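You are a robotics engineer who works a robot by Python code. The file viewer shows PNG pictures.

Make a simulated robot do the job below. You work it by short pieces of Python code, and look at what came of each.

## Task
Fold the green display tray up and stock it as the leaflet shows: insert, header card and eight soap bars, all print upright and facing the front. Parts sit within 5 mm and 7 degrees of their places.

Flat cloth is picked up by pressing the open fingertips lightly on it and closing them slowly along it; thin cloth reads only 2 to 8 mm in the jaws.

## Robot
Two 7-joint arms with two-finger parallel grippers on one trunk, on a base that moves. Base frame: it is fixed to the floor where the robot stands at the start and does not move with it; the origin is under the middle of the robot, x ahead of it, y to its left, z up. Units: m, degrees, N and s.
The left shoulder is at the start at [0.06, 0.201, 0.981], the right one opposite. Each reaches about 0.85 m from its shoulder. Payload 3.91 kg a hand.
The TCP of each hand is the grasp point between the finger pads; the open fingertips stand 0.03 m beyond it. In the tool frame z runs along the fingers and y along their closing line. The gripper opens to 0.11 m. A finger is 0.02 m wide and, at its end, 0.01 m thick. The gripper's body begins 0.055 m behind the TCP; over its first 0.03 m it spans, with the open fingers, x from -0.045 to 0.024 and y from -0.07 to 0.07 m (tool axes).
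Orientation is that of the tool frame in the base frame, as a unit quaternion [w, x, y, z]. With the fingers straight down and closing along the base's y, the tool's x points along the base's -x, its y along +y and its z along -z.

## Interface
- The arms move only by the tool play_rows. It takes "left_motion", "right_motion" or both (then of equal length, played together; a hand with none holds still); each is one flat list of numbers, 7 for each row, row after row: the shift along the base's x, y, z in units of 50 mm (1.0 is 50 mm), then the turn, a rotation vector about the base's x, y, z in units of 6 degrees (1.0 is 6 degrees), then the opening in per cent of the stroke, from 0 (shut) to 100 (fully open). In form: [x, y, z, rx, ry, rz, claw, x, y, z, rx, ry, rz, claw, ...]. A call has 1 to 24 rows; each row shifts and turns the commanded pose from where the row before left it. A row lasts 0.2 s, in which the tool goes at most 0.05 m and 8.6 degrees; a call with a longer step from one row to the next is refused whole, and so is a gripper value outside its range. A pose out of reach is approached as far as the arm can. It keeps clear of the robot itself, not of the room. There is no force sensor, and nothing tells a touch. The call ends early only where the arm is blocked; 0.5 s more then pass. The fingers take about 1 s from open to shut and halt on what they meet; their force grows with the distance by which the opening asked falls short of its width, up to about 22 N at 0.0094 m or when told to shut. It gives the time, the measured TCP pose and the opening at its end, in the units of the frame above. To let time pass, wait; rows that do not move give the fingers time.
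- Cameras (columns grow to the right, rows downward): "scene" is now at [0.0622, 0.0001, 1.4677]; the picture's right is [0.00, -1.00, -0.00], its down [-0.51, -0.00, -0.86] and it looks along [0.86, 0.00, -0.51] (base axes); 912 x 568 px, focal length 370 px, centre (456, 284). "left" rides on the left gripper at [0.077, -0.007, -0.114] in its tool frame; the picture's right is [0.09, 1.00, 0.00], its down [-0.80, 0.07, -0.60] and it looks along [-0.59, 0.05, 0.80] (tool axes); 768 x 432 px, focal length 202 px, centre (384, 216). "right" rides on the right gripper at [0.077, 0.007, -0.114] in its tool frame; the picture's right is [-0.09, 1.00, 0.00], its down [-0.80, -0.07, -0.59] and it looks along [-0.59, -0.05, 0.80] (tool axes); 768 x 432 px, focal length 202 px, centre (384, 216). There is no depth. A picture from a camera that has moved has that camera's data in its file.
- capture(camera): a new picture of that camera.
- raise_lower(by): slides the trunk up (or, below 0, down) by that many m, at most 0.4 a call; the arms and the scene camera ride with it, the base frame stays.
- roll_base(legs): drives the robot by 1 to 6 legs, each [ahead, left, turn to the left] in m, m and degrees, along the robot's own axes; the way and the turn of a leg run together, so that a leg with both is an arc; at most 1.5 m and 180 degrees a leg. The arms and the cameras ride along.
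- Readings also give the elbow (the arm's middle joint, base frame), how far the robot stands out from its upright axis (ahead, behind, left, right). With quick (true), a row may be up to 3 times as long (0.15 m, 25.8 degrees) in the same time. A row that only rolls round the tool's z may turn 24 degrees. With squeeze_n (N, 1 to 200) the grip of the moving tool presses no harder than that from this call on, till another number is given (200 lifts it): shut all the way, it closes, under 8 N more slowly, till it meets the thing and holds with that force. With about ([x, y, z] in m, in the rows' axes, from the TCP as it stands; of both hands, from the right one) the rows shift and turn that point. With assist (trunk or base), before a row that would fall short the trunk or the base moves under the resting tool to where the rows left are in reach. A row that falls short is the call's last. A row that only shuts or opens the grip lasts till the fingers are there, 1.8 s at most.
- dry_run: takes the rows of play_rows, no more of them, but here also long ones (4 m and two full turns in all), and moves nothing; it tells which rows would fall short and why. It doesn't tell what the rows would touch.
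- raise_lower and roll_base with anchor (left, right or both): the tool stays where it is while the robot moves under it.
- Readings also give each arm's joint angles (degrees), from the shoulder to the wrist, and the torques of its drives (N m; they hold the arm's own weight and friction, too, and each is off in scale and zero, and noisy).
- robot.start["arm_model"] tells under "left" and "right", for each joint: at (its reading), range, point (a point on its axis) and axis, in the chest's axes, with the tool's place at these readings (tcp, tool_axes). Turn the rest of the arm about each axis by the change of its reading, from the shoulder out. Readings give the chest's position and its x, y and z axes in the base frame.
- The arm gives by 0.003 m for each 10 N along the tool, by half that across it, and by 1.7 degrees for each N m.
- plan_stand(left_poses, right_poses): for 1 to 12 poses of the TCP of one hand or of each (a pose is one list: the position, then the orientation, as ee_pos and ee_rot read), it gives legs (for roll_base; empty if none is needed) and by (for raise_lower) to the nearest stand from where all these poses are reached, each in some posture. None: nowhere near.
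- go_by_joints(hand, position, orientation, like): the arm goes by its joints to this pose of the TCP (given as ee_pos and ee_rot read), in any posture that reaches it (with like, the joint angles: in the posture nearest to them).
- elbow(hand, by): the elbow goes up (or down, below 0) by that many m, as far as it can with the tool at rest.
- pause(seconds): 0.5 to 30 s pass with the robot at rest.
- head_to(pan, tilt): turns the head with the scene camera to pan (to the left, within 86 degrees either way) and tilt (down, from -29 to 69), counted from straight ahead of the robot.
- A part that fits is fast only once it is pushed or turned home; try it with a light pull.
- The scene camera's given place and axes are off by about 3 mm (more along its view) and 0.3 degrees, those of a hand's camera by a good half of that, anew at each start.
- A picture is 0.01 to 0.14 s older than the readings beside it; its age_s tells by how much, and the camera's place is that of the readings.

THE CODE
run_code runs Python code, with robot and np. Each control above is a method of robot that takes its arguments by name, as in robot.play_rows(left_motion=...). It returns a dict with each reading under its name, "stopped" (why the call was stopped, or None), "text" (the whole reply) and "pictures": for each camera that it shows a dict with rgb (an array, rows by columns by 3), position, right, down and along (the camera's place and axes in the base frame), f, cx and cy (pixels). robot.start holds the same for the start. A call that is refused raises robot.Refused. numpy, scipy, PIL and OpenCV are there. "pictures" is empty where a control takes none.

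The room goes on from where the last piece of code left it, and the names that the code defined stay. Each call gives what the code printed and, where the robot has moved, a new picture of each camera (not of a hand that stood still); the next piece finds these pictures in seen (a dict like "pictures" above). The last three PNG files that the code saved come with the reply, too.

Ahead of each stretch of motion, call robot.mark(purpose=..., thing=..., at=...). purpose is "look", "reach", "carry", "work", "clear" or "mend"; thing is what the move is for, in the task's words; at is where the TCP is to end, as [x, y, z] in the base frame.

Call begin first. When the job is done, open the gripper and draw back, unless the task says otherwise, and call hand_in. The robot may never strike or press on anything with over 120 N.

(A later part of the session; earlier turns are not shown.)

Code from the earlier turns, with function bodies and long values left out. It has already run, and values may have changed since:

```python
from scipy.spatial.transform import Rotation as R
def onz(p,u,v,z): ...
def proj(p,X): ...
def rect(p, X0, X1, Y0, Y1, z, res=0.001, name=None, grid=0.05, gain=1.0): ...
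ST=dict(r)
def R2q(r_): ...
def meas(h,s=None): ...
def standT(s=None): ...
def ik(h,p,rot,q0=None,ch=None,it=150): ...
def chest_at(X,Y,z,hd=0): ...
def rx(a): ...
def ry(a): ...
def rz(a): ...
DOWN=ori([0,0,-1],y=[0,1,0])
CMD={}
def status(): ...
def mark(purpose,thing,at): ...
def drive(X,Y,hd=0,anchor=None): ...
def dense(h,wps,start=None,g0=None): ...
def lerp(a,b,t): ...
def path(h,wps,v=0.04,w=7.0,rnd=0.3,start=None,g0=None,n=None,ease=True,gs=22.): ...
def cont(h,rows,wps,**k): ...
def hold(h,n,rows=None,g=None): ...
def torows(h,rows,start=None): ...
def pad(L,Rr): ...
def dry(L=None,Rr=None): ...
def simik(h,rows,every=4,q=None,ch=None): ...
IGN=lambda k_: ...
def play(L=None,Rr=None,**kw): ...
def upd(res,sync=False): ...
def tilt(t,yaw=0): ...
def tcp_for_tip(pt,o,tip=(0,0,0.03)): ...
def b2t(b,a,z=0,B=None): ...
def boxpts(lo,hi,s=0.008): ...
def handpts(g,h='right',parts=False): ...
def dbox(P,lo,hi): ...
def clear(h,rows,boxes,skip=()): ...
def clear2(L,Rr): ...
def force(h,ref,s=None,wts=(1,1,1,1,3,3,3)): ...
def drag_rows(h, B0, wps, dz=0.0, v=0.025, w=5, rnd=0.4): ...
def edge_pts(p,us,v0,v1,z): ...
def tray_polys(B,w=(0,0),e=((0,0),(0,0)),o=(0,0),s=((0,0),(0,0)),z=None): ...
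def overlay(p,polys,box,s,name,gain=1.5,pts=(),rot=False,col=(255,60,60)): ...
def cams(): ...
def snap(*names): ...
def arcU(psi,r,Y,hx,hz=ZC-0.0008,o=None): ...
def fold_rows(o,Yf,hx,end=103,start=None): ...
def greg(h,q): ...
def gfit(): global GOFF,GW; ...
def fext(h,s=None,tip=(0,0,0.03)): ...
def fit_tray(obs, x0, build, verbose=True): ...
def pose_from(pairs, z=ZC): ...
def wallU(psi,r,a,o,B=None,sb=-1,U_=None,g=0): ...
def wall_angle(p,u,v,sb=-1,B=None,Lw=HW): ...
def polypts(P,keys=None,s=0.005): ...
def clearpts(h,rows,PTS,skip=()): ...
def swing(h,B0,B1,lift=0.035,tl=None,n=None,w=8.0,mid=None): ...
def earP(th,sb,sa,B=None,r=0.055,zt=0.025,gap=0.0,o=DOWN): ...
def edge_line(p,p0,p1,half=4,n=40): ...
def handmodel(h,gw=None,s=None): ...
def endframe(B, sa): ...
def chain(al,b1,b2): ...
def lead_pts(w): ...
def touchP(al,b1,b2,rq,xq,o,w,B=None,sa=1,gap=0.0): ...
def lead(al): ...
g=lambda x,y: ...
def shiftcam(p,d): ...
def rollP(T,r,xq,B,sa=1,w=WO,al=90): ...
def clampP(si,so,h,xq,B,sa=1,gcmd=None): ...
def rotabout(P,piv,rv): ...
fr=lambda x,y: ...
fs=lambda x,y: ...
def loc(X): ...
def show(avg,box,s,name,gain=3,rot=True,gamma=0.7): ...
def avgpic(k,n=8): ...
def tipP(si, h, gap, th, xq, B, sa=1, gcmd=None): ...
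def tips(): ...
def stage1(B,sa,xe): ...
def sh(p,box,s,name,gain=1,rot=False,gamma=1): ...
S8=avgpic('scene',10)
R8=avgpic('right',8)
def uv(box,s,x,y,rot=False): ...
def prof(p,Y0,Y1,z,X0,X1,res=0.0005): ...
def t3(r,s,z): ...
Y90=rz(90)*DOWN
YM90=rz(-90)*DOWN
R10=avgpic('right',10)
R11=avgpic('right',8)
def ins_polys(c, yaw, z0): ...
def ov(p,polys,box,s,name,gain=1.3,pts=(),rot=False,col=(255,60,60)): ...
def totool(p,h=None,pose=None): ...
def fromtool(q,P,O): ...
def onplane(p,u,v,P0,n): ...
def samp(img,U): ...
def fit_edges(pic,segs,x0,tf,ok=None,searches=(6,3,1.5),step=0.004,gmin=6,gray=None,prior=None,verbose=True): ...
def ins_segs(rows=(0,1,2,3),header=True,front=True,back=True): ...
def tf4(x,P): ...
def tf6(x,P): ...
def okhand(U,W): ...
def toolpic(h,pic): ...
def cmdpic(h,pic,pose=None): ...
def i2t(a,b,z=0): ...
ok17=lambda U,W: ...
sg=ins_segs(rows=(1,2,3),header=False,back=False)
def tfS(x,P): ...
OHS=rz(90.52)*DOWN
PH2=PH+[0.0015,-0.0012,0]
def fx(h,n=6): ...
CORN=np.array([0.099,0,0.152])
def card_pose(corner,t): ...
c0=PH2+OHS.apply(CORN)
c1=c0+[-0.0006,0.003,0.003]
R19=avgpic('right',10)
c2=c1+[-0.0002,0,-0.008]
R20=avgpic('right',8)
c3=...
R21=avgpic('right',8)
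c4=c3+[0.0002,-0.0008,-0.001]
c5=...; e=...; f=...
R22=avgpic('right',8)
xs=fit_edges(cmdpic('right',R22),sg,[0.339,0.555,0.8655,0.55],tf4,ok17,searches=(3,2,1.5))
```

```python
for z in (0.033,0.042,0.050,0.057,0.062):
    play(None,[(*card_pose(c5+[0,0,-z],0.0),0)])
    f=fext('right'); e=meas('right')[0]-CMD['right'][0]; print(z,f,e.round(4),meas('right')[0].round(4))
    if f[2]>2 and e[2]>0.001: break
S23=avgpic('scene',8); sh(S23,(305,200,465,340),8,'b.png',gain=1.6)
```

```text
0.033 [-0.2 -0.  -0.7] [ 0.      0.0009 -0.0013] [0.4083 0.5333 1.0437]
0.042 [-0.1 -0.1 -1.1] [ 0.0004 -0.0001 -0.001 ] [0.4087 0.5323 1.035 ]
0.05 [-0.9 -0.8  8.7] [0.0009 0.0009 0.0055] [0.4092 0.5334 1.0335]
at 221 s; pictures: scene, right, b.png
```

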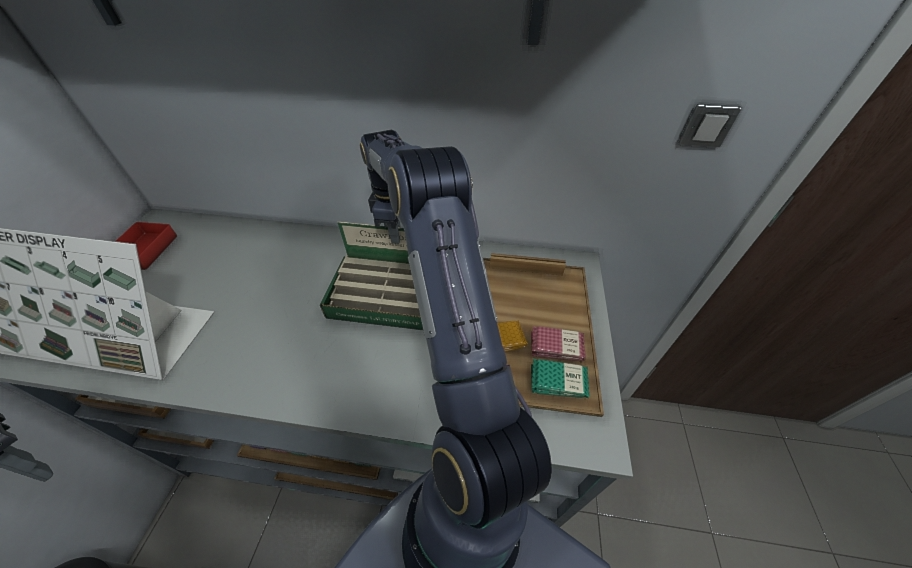

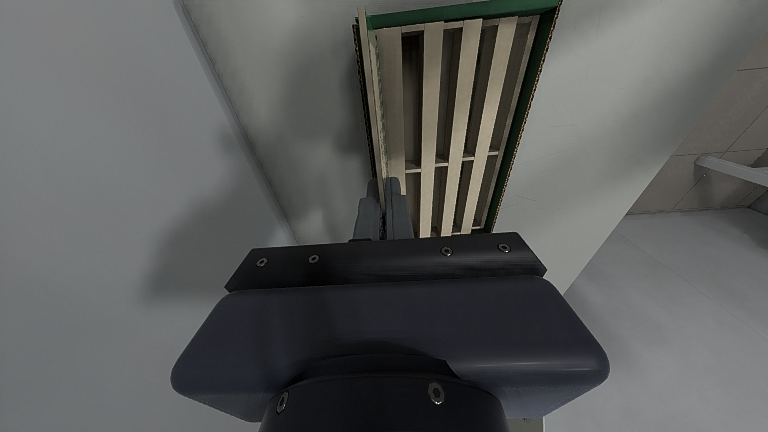

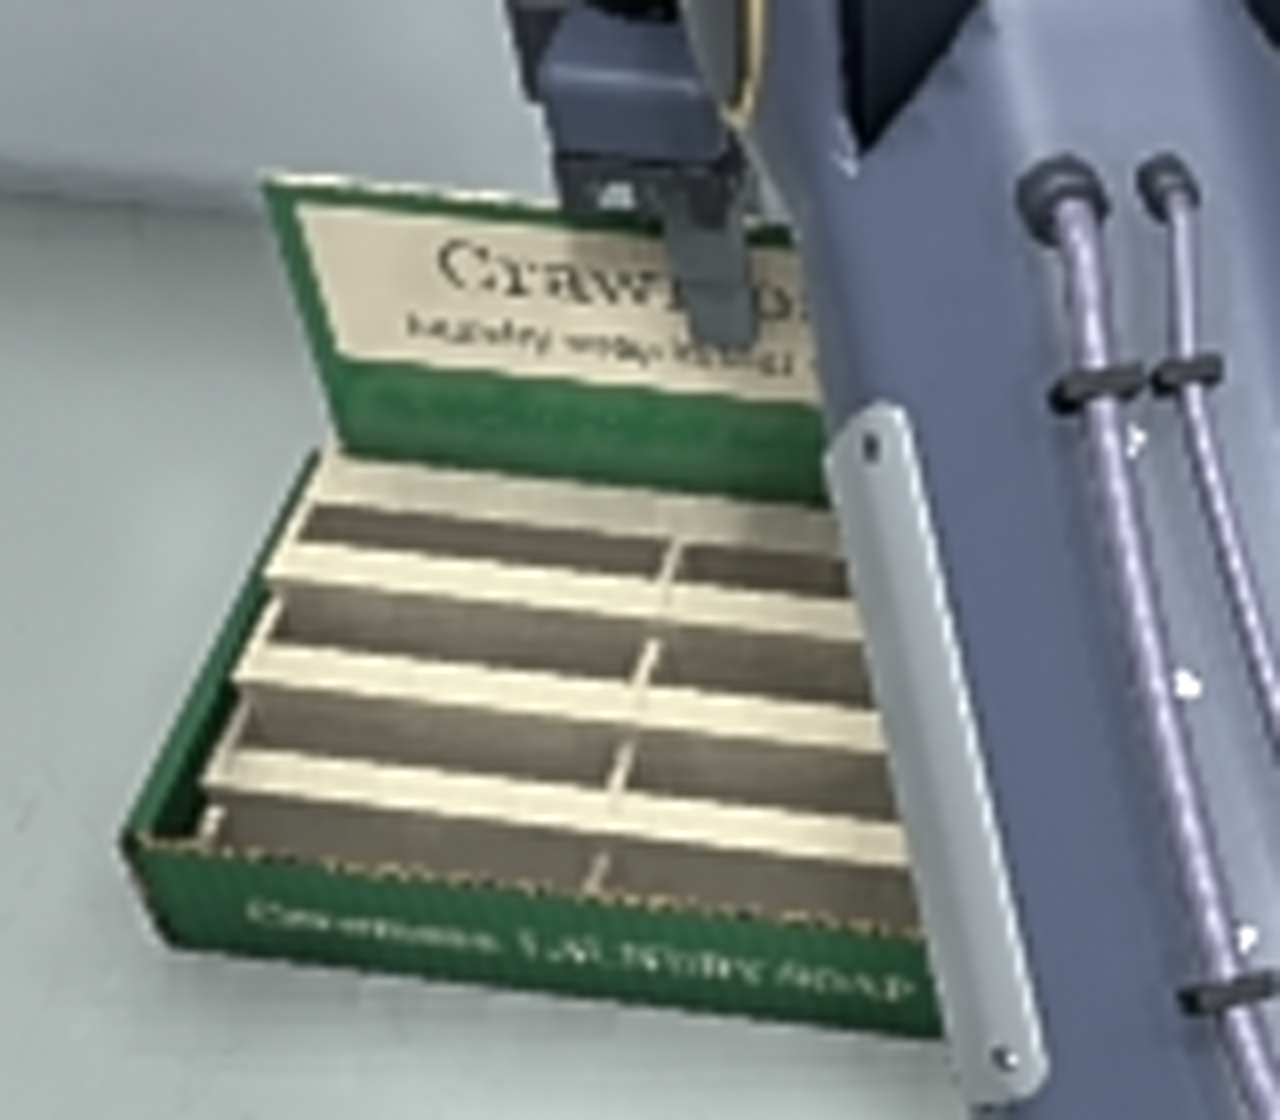

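```python
R23=avgpic('right',10)
sh(R23,(395,15,535,225),5.5,'a.png',gain=2.6,gamma=0.8)
sh(R11,(305,0,455,200),6,'b.png',gain=3,gamma=0.8)
CHB=chest_at(-0.265,0.38,1.14,0)
def barframe(phi,psi):
    # columns r,u,n ; phi=0,psi=0: upright facing -X
    return rz(phi)*ry(psi)*R.from_matrix(np.array([[0,-1,0],[0,0,1],[-1,0,0]]).T)
print(barframe(90,45).as_matrix().round(2))
R_in_bar=R.from_matrix(np.array([[-1,0,0],[0,1,0],[0,0,-1]]).T)    # x=-r,y=u,z=-n
L_in_bar=R.from_matrix(np.array([[-1,0,0],[0,0,-1],[0,-1,0]]).T)   # x=-r,y=-n,z=-u
print(np.linalg.det(L_in_bar.as_matrix()),(barframe(0,0)*L_in_bar*YM90.inv()).magnitude(),(barframe(0,90)*R_in_bar*YM90.inv()).magnitude())
def track(h,q,A,B,n=8):
    Q=[]
    for t in np.linspace(0,1,n):
        p,o,_=lerp((*A,0),(*B,0),t); q,e1,e2,pts=ik(h,p,o,q,CHB); Q.append(q)
    return np.array(Q),e1,pts[3]
qr0=ik('right',np.array([0.25,0.14,0.95]),YM90,[8,45,-20,65,0,68,80],CHB)[0]; qr1=ik('right',np.array([0.15,0.29,0.95]),Y90,[8,45,0,65,-20,68,-90],CHB)[0]
ql0=ik('left',np.array([0.34,0.555,1.02]),YM90,[-15,45,-5,65,-16,68,-70],CHB)[0]; print(qr0.round(),qr1.round(),ql0.round())
for phi,psi in [(90,45),(90,30),(70,45),(70,30),(50,45),(50,30)]:
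    F=barframe(phi,psi); c=np.array([0.22,0.38,1.03])
    HR=(c+F.apply([0.015,0,0.024]),F*R_in_bar); HL=(c+F.apply([-0.012,0.043,0]),F*L_in_bar)
    print(phi,psi)
    for h,q,A,B in [('right',qr0,(np.array([0.25,0.14,0.95]),YM90),HR),('right',qr1,(np.array([0.15,0.29,0.95]),Y90),HR),('left',ql0,(np.array([0.34,0.555,1.02]),YM90),HL)]:
        Q,e,el=track(h,q,A,B); print('   ',h,Q[-1].round(),'travel',np.abs(np.diff(Q,axis=0)).sum(0).round(),'min q6',Q[:,5].min().round(),'rot',round(np.degrees((A[1]*B[1].inv()).magnitude())),el.round(2))
```

```text
[[ 1.    0.   -0.  ]
 [-0.    0.71 -0.71]
 [-0.    0.71  0.71]]
0.9999999999999993 2.220446049250313e-16 2.719479911021037e-16
[-10.  46. -21.  90.  -7.  45.  91.] [-20.  42.  -4. 110. -28.  37. -49.] [ -8.  53.  -5.  63. -17.  67. -78.]
90 45
    right [17. 47. 35. 93. -0. 42.  8.] travel [27. 18. 56. 16.  8. 19. 82.] min q6 34.0 rot 98 [0.03 0.03 1.33]
    right [ -2.  41.   6.  93.  29.  46. -13.] travel [18.  2. 10. 19. 57. 20. 36.] min q6 37.0 rot 98 [0.02 0.1  1.38]
    left [ -7.  36.  -0. 100.  35.  47. -18.] travel [ 2. 17.  5. 36. 52. 29. 60.] min q6 47.0 rot 98 [-0.01  0.65  1.41]
90 30
    right [31. 56. 48. 95.  3. 40. -2.] travel [41. 28. 69. 21. 14. 27. 92.] min q6 29.0 rot 104 [ 0.03 -0.02  1.27]
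    right [ 11.  46.  16.  95.  40.  48. -29.] travel [31.  4. 20. 22. 68. 24. 22.] min q6 37.0 rot 104 [0.03 0.06 1.35]
    left [-22.  35. -10.  96.  21.  48.   0.] travel [13. 17.  4. 33. 38. 22. 78.] min q6 48.0 rot 94 [-0.03  0.61  1.42]
70 45
    right [ 17.  40.  34. 106.  -2.  21.  26.] travel [27. 17. 55. 18.  6. 23. 64.] min q6 21.0 rot 82 [0.   0.03 1.36]
    right [ -2.  35.   9. 106.  37.  25.  -7.] travel [18.  7. 12. 15. 65. 24. 43.] min q6 25.0 rot 116 [-0.01  0.09  1.4 ]
    left [ -7.  44.  -0.  85.  27.  67. -25.] travel [ 3.  9.  5. 23. 44. 21. 53.] min q6 67.0 rot 82 [0.03 0.64 1.38]
70 30
    right [ 37.  53.  53. 110.  -6.  14.  17.] travel [47. 29. 74. 22. 14. 34. 74.] min q6 12.0 rot 90 [ 0.01 -0.04  1.28]
    right [ 21.  42.  30. 110.  55.  21. -36.] travel [41.  3. 34. 19. 83. 29. 18.] min q6 21.0 rot 120 [0.   0.02 1.35]
    left [-18.  41.  -6.  86.  16.  62. -14.] travel [10. 12.  1. 23. 33. 15. 64.] min q6 62.0 rot 75 [0.  0.6 1.4]
50 45
    right [  2.  33.  19. 116. -11.   2.  57.] travel [16. 15. 40. 26.  4. 42. 33.] min q6 2.0 rot 66 [-0.02  0.08  1.41]
    right [ -2.  32.  14. 116.  45.   3.   2.] travel [18. 10. 18. 15. 73. 37. 52.] min q6 3.0 rot 134 [-0.03  0.09  1.41]
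    left [ -8.  53.   0.  69.  19.  85. -33.] travel [ 2.  4.  6. 13. 36. 22. 45.] min q6 67.0 rot 66 [0.06 0.62 1.34]
50 30
    right [ 21.  40.  35. 123. -22. -16.  55.] travel [33. 22. 56. 32. 17. 60. 35.] min q6 -16.0 rot 77 [-0.    0.02  1.36]
    right [ 43.  61.  66. 123.  48. -25. -32.] travel [63. 28. 70. 21. 79. 65. 22.] min q6 -25.0 rot 137 [ 0.01 -0.07  1.23]
    left [-17.  47.  -4.  75.  11.  76. -27.] travel [ 8.  5.  2. 11. 28. 13. 51.] min q6 67.0 rot 58 [0.03 0.59 1.38]
at 221 s; pictures: a.png, b.png
```

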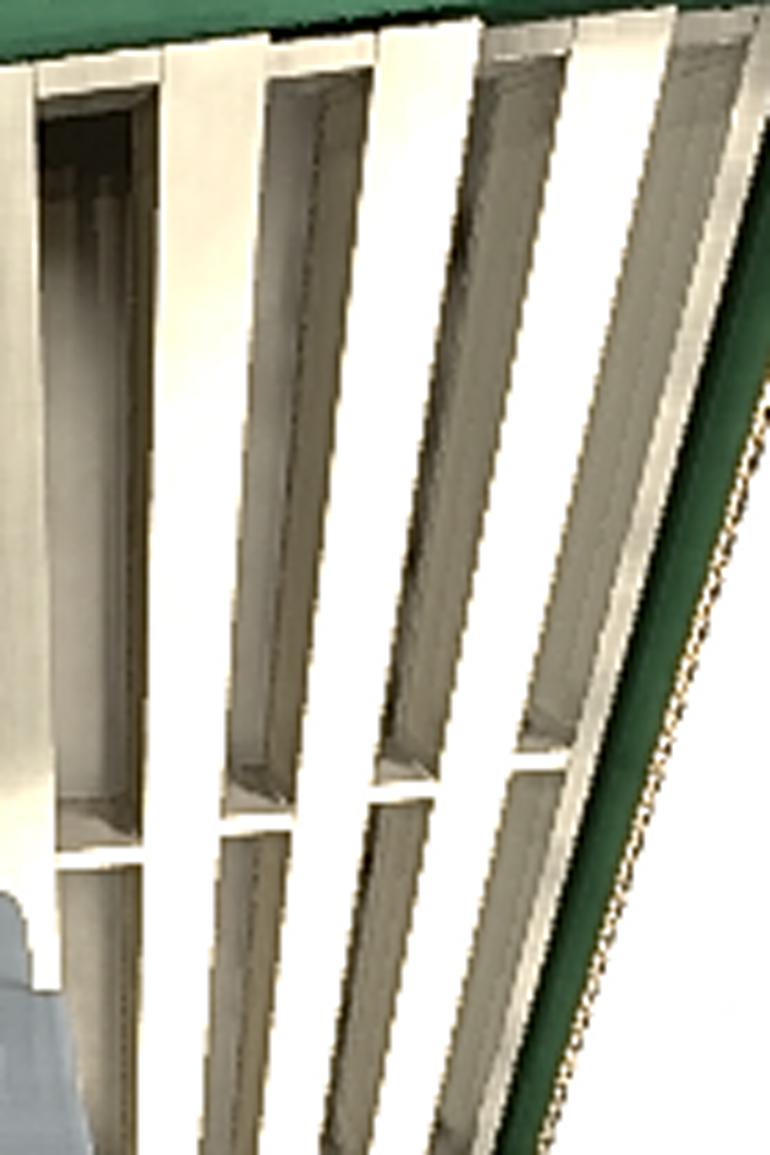

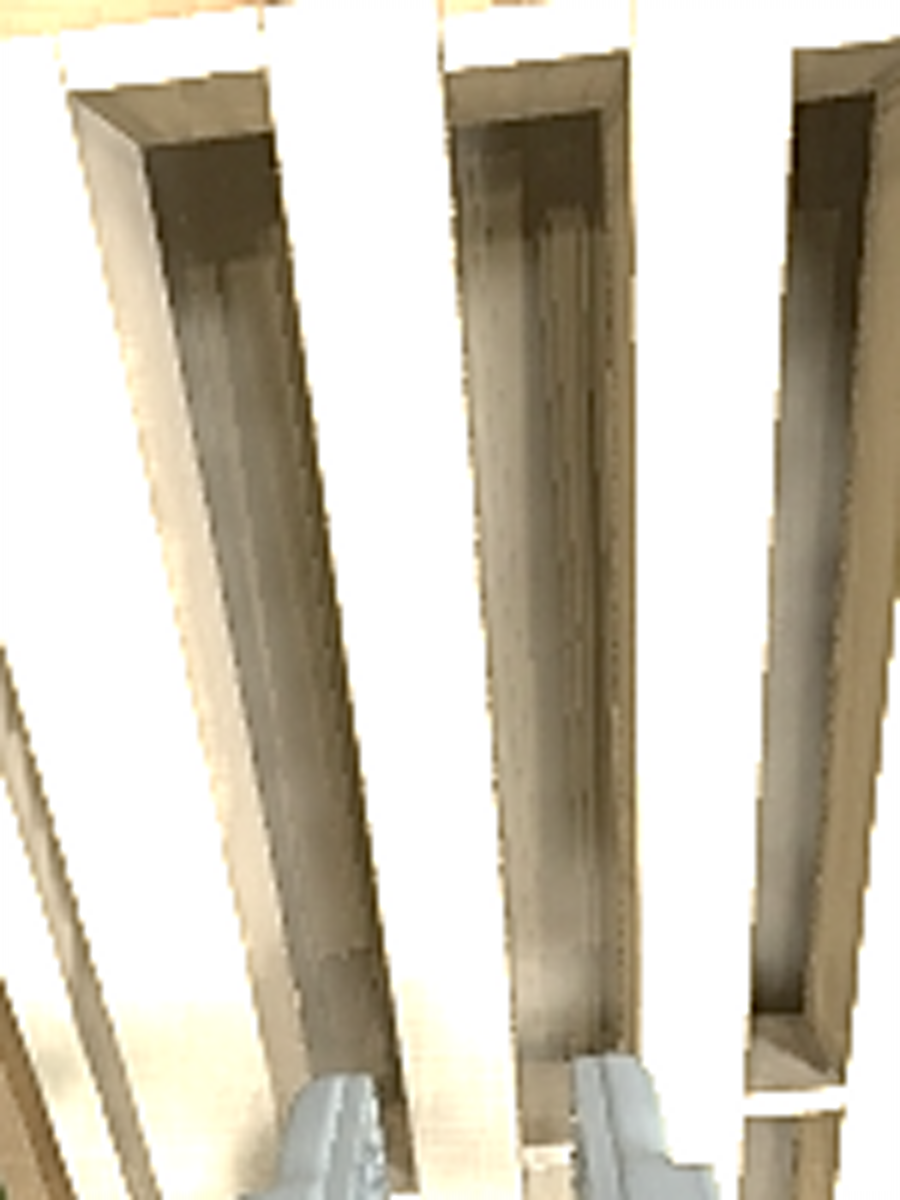

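```python
def vdepth(p,top,bot,ztop):
    P=onz(p,*top,ztop); zs=np.arange(0,0.07,0.0002); E=proj(p,P-np.c_[0*zs,0*zs,zs]); d=np.linalg.norm(E-bot,axis=1); return round(zs[d.argmin()],4),round(d.min(),2)
b=(305,0,455,200)
print(vdepth(R11,uv(b,6,65,92),uv(b,6,145,149),0.9346),vdepth(R11,uv(b,6,628,50),uv(b,6,600,108),0.9234),vdepth(R11,uv(b,6,843,1085),uv(b,6,800,1012),0.9122))
b=(395,15,535,225)
print(vdepth(R23,uv(b,5.5,142,846),uv(b,5.5,123,795),0.93),vdepth(R23,uv(b,5.5,293,812),uv(b,5.5,264,764),0.919))
```

```text
(np.float64(0.0322), np.float64(0.4)) (np.float64(0.029), np.float64(0.34)) (np.float64(0.029), np.float64(0.55))
(np.float64(0.0286), np.float64(0.21)) (np.float64(0.0286), np.float64(0.37))
at 221 s; pictures: none, as the robot has not moved
```

```python
T_=toolpic('right',R23)
for u,v in [(224,291),(253,248),(548,270),(518,232)]: print(onplane(T_,u,v,[0.024,0,0],[1,0,0]).round(4))
p0,o0=CMD['right']
mark('clear','header card',p0+[0,0,0.06])
play(None,[(p0+[0,0,0.004],o0,16)]); print(ST['right_grip_width'])
STB=np.array([-0.27,0.38,0]); sx,sy,shd=standT()
tgt=np.array([0.25,0.113,1.085]); rel=tgt-STB; pre=np.array([sx,sy,0])+rz(shd).apply(rel); print(pre)
opre=rz(shd)*YM90
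Rr=[(p0+[0,0,z],o0,16) for z in (0.02,0.045,0.062)]
Rr=cont('right',Rr,[(p0+[-0.02,0.01,0.072],rz(-8)*o0,25),(pre,opre,72)],v=0.04,w=8.2,rnd=0.4)
print(len(Rr)); dry(None,Rr); simik('right',Rr,5)
HBOX={'hdr':((0.404,0.43,0.87),(0.411,0.675,1.044))}
clear('right',Rr[2:],HBOX); clear2(None,Rr)
```

```text
[ 0.024  -0.049  -0.0762]
[ 0.024  -0.0498 -0.057 ]
[ 0.024   0.0515 -0.0749]
[ 0.024   0.0518 -0.0577]
0.0173
[0.1614 0.6462 1.085 ]
19
dry 19 rows: every row is in reach
0 [0.4083 0.5324 1.048 ] [ 24.  43. -15.  52.  -7.  74. -60.] err 0.0 0.0 elb [0.151 0.378 1.338]
5 [0.3644 0.5533 1.0984] [ 15.  37. -19.  58.  -6.  77. -36.] err 0.0 0.0 elb [0.117 0.378 1.375]
10 [0.2832 0.5905 1.0931] [ -1.  33. -27.  72.  -4.  70.  11.] err 0.0 0.0 elb [0.07  0.39  1.405]
15 [0.202  0.6276 1.0877] [-17.  34. -36.  81.  -1.  66.  58.] err 0.0 0.0 elb [0.023 0.407 1.421]
18 [0.1614 0.6462 1.085 ] [-25.  36. -40.  84.   2.  64.  80.] err 0.0 0.0 elb [-0.003  0.418  1.425]
{('hdr', 'fing'): (0.0166, 0)}
hand-hand (0.2316, 18, array([-0.045, -0.07 , -0.07 ]), array([ 0.102,  0.007, -0.142]))
at 222 s; pictures: scene, right
```

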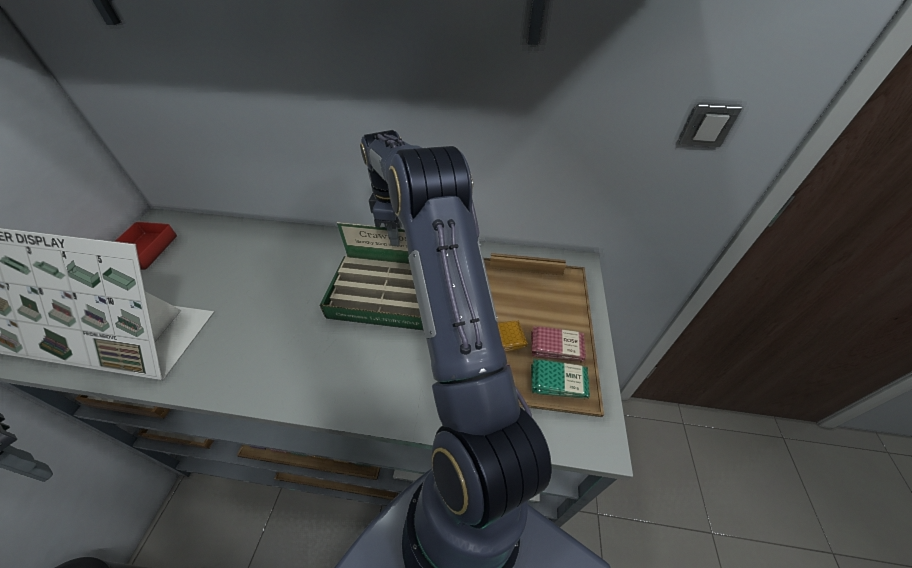

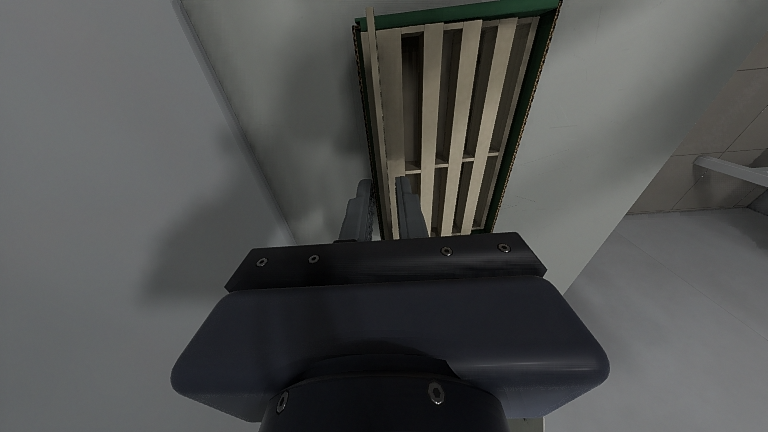

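```python
play(None,Rr)
mark('reach','rose soap bar',[0.25,0.113,0.916])
r=drive(-0.27,0.38,0); status()
r=upd(robot.head_to(pan=0,tilt=52))
S24=avgpic('scene',8); R24=avgpic('right',8); L24=avgpic('left',8)
```

```text
STOPPED stopped in leg 1: the robot was blocked (the scanner: something stands in the base's way); the commanded pose is now the measured one
left pos [0.183  0.576  1.1591] err mm [0. 0. 0.] deg [0. 0. 0.] w 0.0447 q [-21.7, 26.4, -5.1, 85.1, -17.7, 75.2, 22.5] tau [-3.42, -10.08, 1.85, -5.92, -0.03, 0.02, -0.05] elb [-0.109  0.654  1.443]
right pos [0.2703 0.1796 1.0841] err mm [0. 0. 0.] deg [0. 0. 0.] w 0.0791 q [-24.4, 35.3, -39.0, 83.9, 1.4, 64.0, 81.2] tau [-4.98, -10.94, -0.33, -5.91, -0.01, 0.01, 0.01] elb [-0.012  0.189  1.427]
stand [-0.2775  0.3764  7.5   ] chest z 1.1402 t 234.4
at 236 s; pictures: scene, right, left
```

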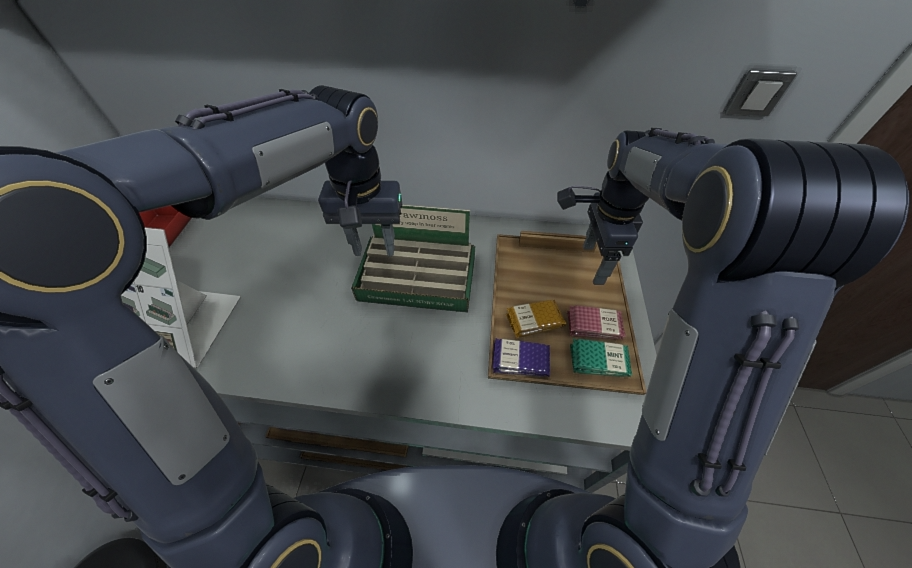

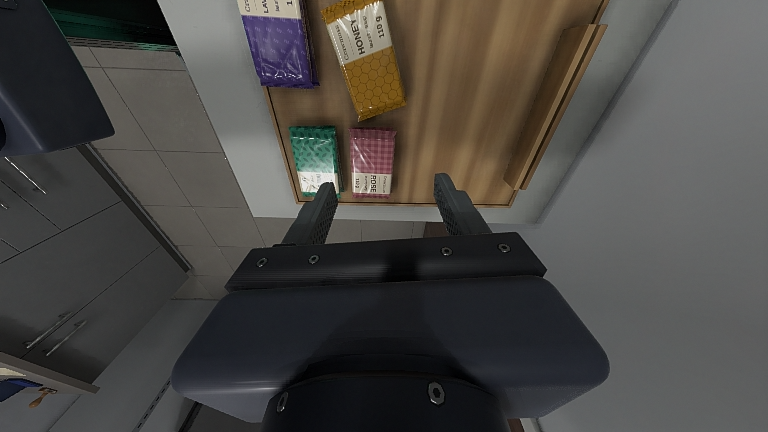

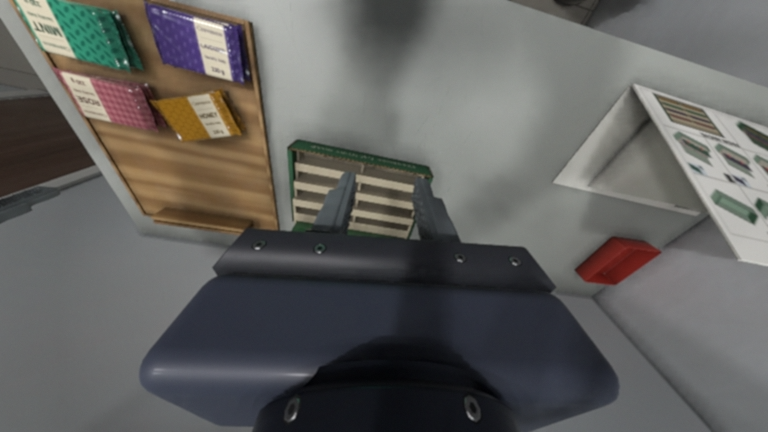

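```python
mark('reach','rose soap bar',[0.25,0.113,0.916])
r=drive(-0.294,0.385,-12,anchor='both'); status()
S25=avgpic('scene',8); R25=avgpic('right',8); L25=avgpic('left',8)
```

```text
left pos [0.1829 0.5776 1.1589] err mm [0. 0. 0.] deg [0. 0. 0.] w 0.0447 q [-11.1, 11.3, -13.6, 96.1, -18.2, 72.9, 22.6] tau [-2.53, -7.54, 2.18, -5.39, -0.01, 0.0, -0.06] elb [-0.11   0.653  1.455]
right pos [0.271  0.1816 1.0837] err mm [0. 0. 0.] deg [0. 0. 0.] w 0.0791 q [-30.7, 54.5, -29.0, 58.8, 3.2, 74.8, 81.7] tau [-6.06, -16.21, -0.32, -6.2, -0.04, -0.09, -0.04] elb [-0.032  0.19   1.372]
stand [ -0.2952   0.3851 -11.7   ] chest z 1.1414 t 239.5
at 240 s; pictures: scene
```

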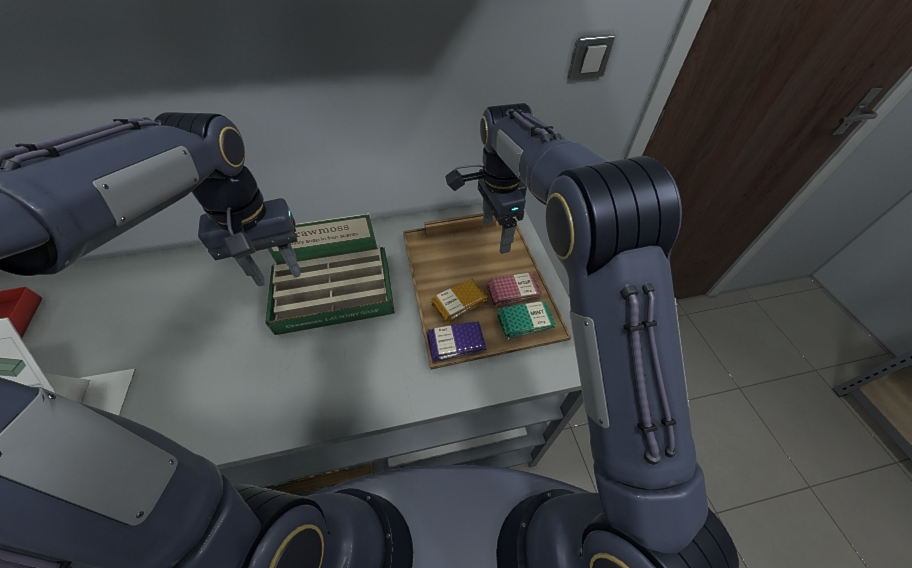

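```python
ZW=0.869; BT=0.0157; BWD=0.065; BLN=0.1155
bR=(275,0,565,200)
Cn=np.array([onz(R8,*uv(bR,5,x_,y_,True),ZW+1.5*BT)[:2] for x_,y_ in [(864,380),(1298,352),(1389,675),(882,718)]]); cc=Cn.mean(0)
print('crimps',(Cn-cc).round(4).tolist())
print('label',[(onz(R8,*uv(bR,5,x_,y_,True),ZW+2*BT)[:2]-cc).round(4).tolist() for x_,y_ in [(1115,370),(1260,362),(1338,665),(1172,683)]])
Cn=np.array([onz(R8,*uv(bR,5,x_,y_,True),ZW+1.5*BT)[:2] for x_,y_ in [(172,548),(668,498),(650,888),(64,955)]]); cc=Cn.mean(0)
print('crimps',(Cn-cc).round(4).tolist())
print('label',[(onz(R8,*uv(bR,5,x_,y_,True),ZW+2*BT)[:2]-cc).round(4).tolist() for x_,y_ in [(215,553),(382,541),(310,917),(115,935)]])
rect(R8,0.09,0.31,0.05,0.37,ZW+2*BT,0.00022,'a.png',grid=0.02,gain=1.2)
rect(S25,0.09,0.31,0.05,0.37,ZW+2*BT,0.00022,'b.png',grid=0.02,gain=1.4);
```

```text
crimps [[0.0359, 0.0566], [0.0327, -0.0576], [-0.0356, -0.0561], [-0.0331, 0.0571]]
label [[0.031, -0.007], [0.0296, -0.0442], [-0.0326, -0.0427], [-0.0325, -0.0059]]
crimps [[0.0345, 0.0588], [0.0346, -0.0578], [-0.0348, -0.0576], [-0.0343, 0.0566]]
label [[0.0315, 0.0438], [0.0306, 0.0061], [-0.0322, 0.0064], [-0.0314, 0.0432]]
at 240 s; pictures: a.png, b.png
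```

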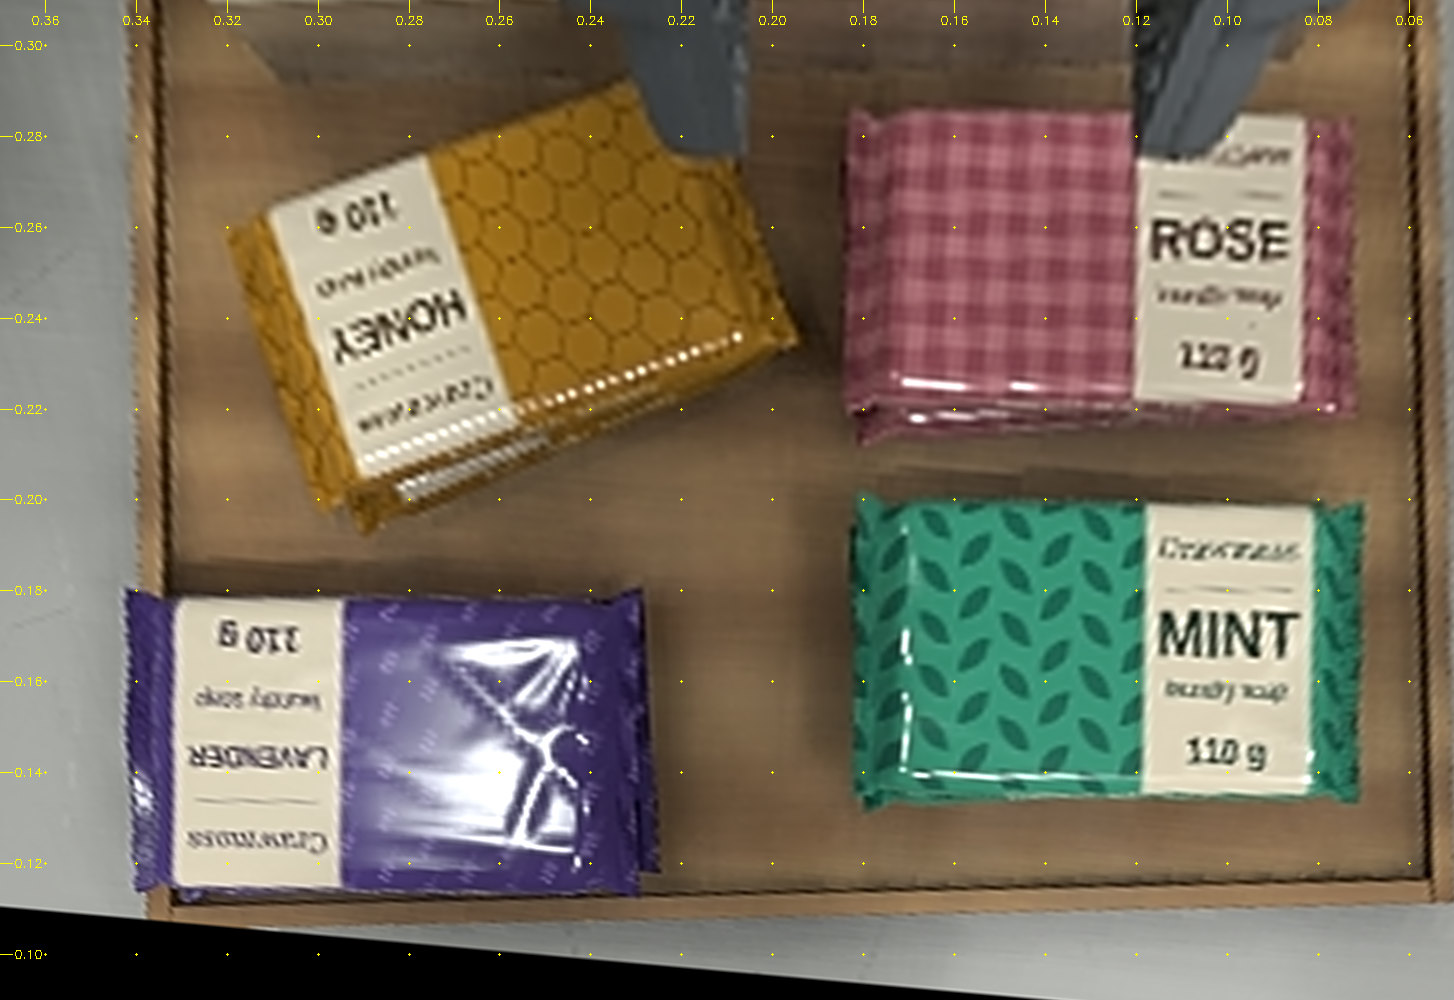

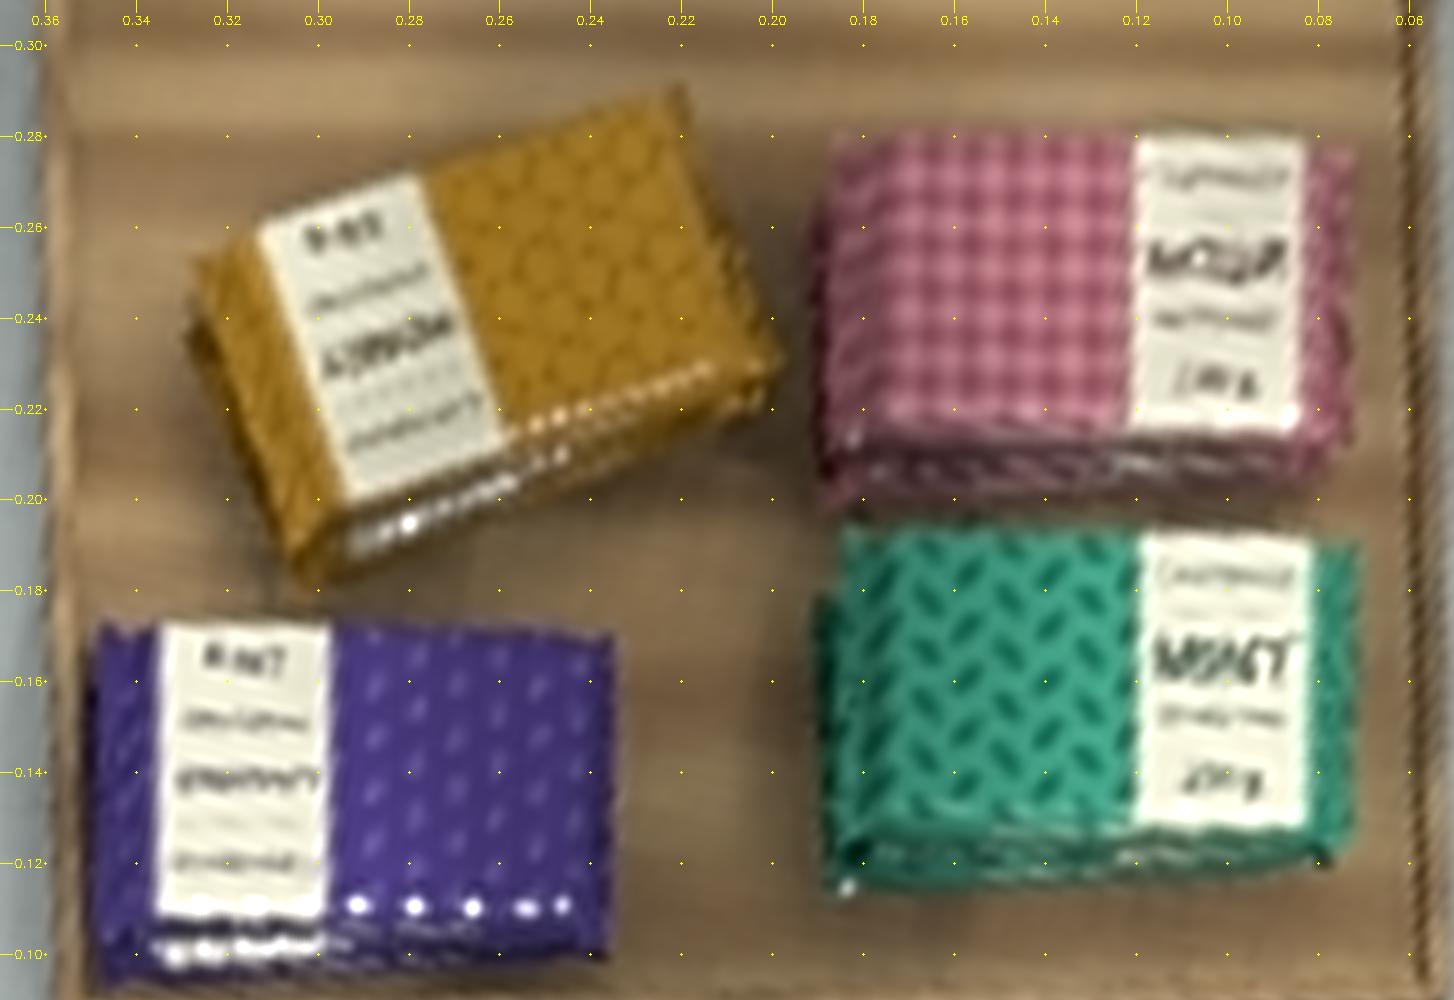

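```python
BWD=0.064
LSEG=[((0.0063,-0.024,BT/2),(0.0063,0.024,BT/2),(1,0,0)),((0.0435,-0.024,BT/2),(0.0435,0.024,BT/2),(-1,0,0)),((0.01,0.0312,0.0055),(0.04,0.0312,0.0055),(0,-1,0)),((0.01,-0.0312,0.0055),(0.04,-0.0312,0.0055),(0,1,0))]
def lying(yaw): return rz(yaw)*barframe(0,90)
def fit_bar(pic,x0,zm,ok=None,searches=(6,3,2),verbose=True):
    return fit_edges(pic,LSEG,x0,lambda x,P:lying(x[2]).apply(P)+[x[0],x[1],zm],ok,searches,step=0.002,gmin=8,gray=np.asarray(pic['rgb'],float).min(2),verbose=verbose)
ZTOP=ZW+1.5*BT; ZLOW=ZW+0.5*BT
TOPS={}
for nm,x0 in [('rose',(0.248,0.127,-1)),('lav',(0.141,0.291,180)),('mint',(0.161,0.127,-1)),('honey',(0.243,0.262,198))]:
    a=fit_bar(S25,x0,ZTOP,searches=(2,1.5),verbose=False); b_=fit_bar(S8,x0,ZTOP,searches=(2,1.5),verbose=False); c_=fit_bar(R8,a+[0.005,-0.002,0],ZTOP,verbose=False); d_=fit_bar(R10,a+[0.003,0.003,0],ZTOP,verbose=False) if nm in('rose','mint') else a*0
    print(nm,a.round(4),b_.round(4),c_.round(4),d_.round(4)); TOPS[nm]=(a+b_)/2+[0.0025,-0.0005,0]
RG=np.array([0.015,0,0.0237]); LG=np.array([-0.012,BWD/2-0.016+0.03,0])
FH=barframe(82,45); CHO=np.array([0.20,0.36,1.0])
def rgrasp(c,F,rg=None): return c+F.apply(RG if rg is None else rg),F*R_in_bar
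def lgrasp(c,F,lg=None): return c+F.apply(LG if lg is None else lg),F*L_in_bar
HR=rgrasp(CHO,FH); HL=lgrasp(CHO,FH); UH=FH.apply([0,1,0]); NH=FH.apply([0,0,1])
x=TOPS['rose']; PG=rgrasp(np.array([x[0],x[1],ZTOP]),lying(x[2]))
Rr=path('right',[(PG[0]+[0,0.008,0.07],PG[1],71),(PG[0]+[0,0,0.028],PG[1],71)],v=0.035,rnd=0.45)
Lr=path('left',[(HL[0]+UH*0.04,HL[1],32)],v=0.035,w=7.5)
print(len(Lr),len(Rr),HL[0],HR[0]); dry(Lr,Rr); clear2(Lr,Rr); simik('left',Lr,3)
```

```text
rose [ 0.2493  0.1271 -1.1298] [ 0.2493  0.1285 -1.3104] [ 0.2538  0.1265 -0.7718] [ 0.2516  0.1293 -0.52  ]
lav [  0.1411   0.2915 179.2613] [  0.1398   0.2928 179.2242] [  0.1458   0.2885 179.555 ] [0. 0. 0.]
mint [ 0.1618  0.1256 -1.1642] [ 0.161   0.1271 -1.1743] [ 0.1671  0.1247 -0.7996] [ 0.1651  0.1277 -0.7258]
honey [  0.2451   0.2626 199.0451] [  0.2441   0.2639 198.9112] [  0.249    0.2603 199.2245] [0. 0. 0.]
8 6 [0.1926 0.3939 1.0325] [0.2125 0.3413 1.0168]
dry 8 rows: every row is in reach
hand-hand (0.1717, 7, array([-0.01 , -0.028,  0.03 ]), array([ 0.102, -0.008, -0.115]))
0 [0.1838 0.5664 1.1519] [-10.  12. -13.  96. -15.  71.  20.] err 0.0 0.0 elb [-0.101  0.656  1.456]
3 [0.1897 0.4997 1.1099] [ -3.  18.  -9. 100.   6.  60.   3.] err 0.0 0.0 elb [-0.07   0.653  1.446]
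6 [0.1956 0.433  1.0678] [  7.  28.   0. 101.  27.  54. -19.] err 0.0 0.0 elb [-0.014  0.657  1.416]
7 [0.1966 0.4219 1.0608] [  9.  30.   2. 101.  31.  53. -23.] err 0.0 0.0 elb [-0.002  0.659  1.407]
at 240 s; pictures: scene
```

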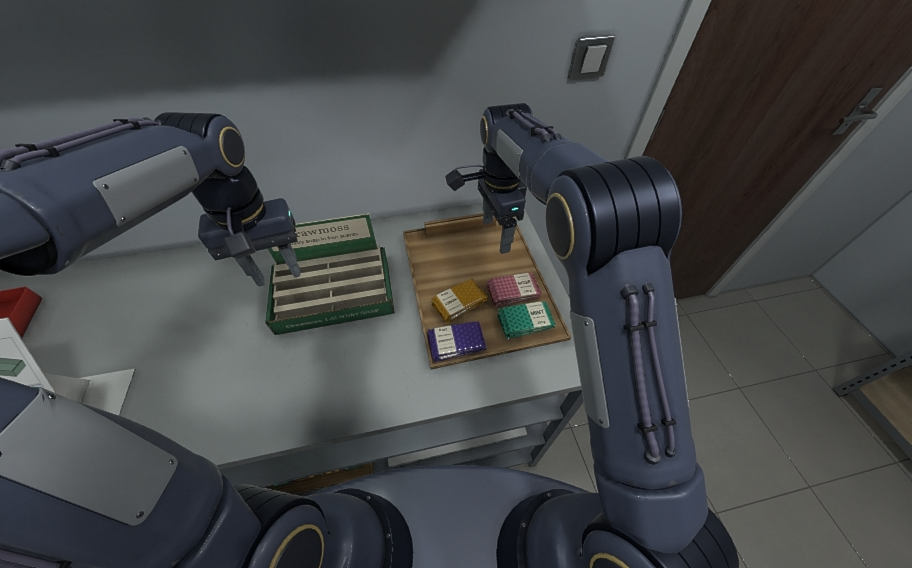

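```python
GO=72
Rr=path('right',[(PG[0]+[0,0.008,0.07],PG[1],GO),(PG[0]+[0,0,0.028],PG[1],GO)],v=0.035,rnd=0.45,n=8)
mark('reach','rose soap bar',PG[0])
play(Lr,Rr); status()
R26=avgpic('right',6); C26=cmdpic('right',R26)
x=fit_bar(C26,TOPS['rose'],ZTOP); print(x.round(4),TOPS['rose'].round(4))
def bar_polys(c,F):
    P=[np.array([(-BLN/2,-0.034,0),(BLN/2,-0.034,0),(BLN/2,0.034,0),(-BLN/2,0.034,0)]),np.array([(0.0063,-0.03,BT/2),(0.0435,-0.03,BT/2),(0.0435,0.03,BT/2),(0.0063,0.03,BT/2)])]
    return [F.apply(p)+c for p in P]
ov(C26,bar_polys(np.array([x[0],x[1],ZTOP]),lying(x[2])),(230,0,540,240),4.5,'a.png')
```

```text
left pos [0.197  0.4215 1.0612] err mm [ 0.5 -0.4  0.4] deg [-0.   0.3  0.3] w 0.0347 q [9.3, 29.4, 2.4, 101.4, 30.4, 53.4, -22.8] tau [-3.58, -11.86, 2.78, -4.49, 0.56, 0.29, 0.0] elb [-0.005  0.659  1.411]
right pos [0.2525 0.1113 0.9462] err mm [ 1.  -0.9  2. ] deg [0.2 0.1 0.2] w 0.0791 q [-20.8, 60.2, -29.0, 71.0, 6.3, 54.2, 80.3] tau [-6.31, -15.96, -0.37, -5.58, 0.01, 0.01, 0.01] elb [-0.001  0.159  1.331]
stand [ -0.2952   0.3851 -11.7   ] chest z 1.1414 t 242.4
n 68 rms px 0.78 per seg {0: -0.39, 1: -0.65, 2: -0.14, 3: -2.33}
[ 0.2538  0.1266 -0.9397] [ 0.2518  0.1273 -1.2201]
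at 242 s; pictures: scene, right, left, a.png
```

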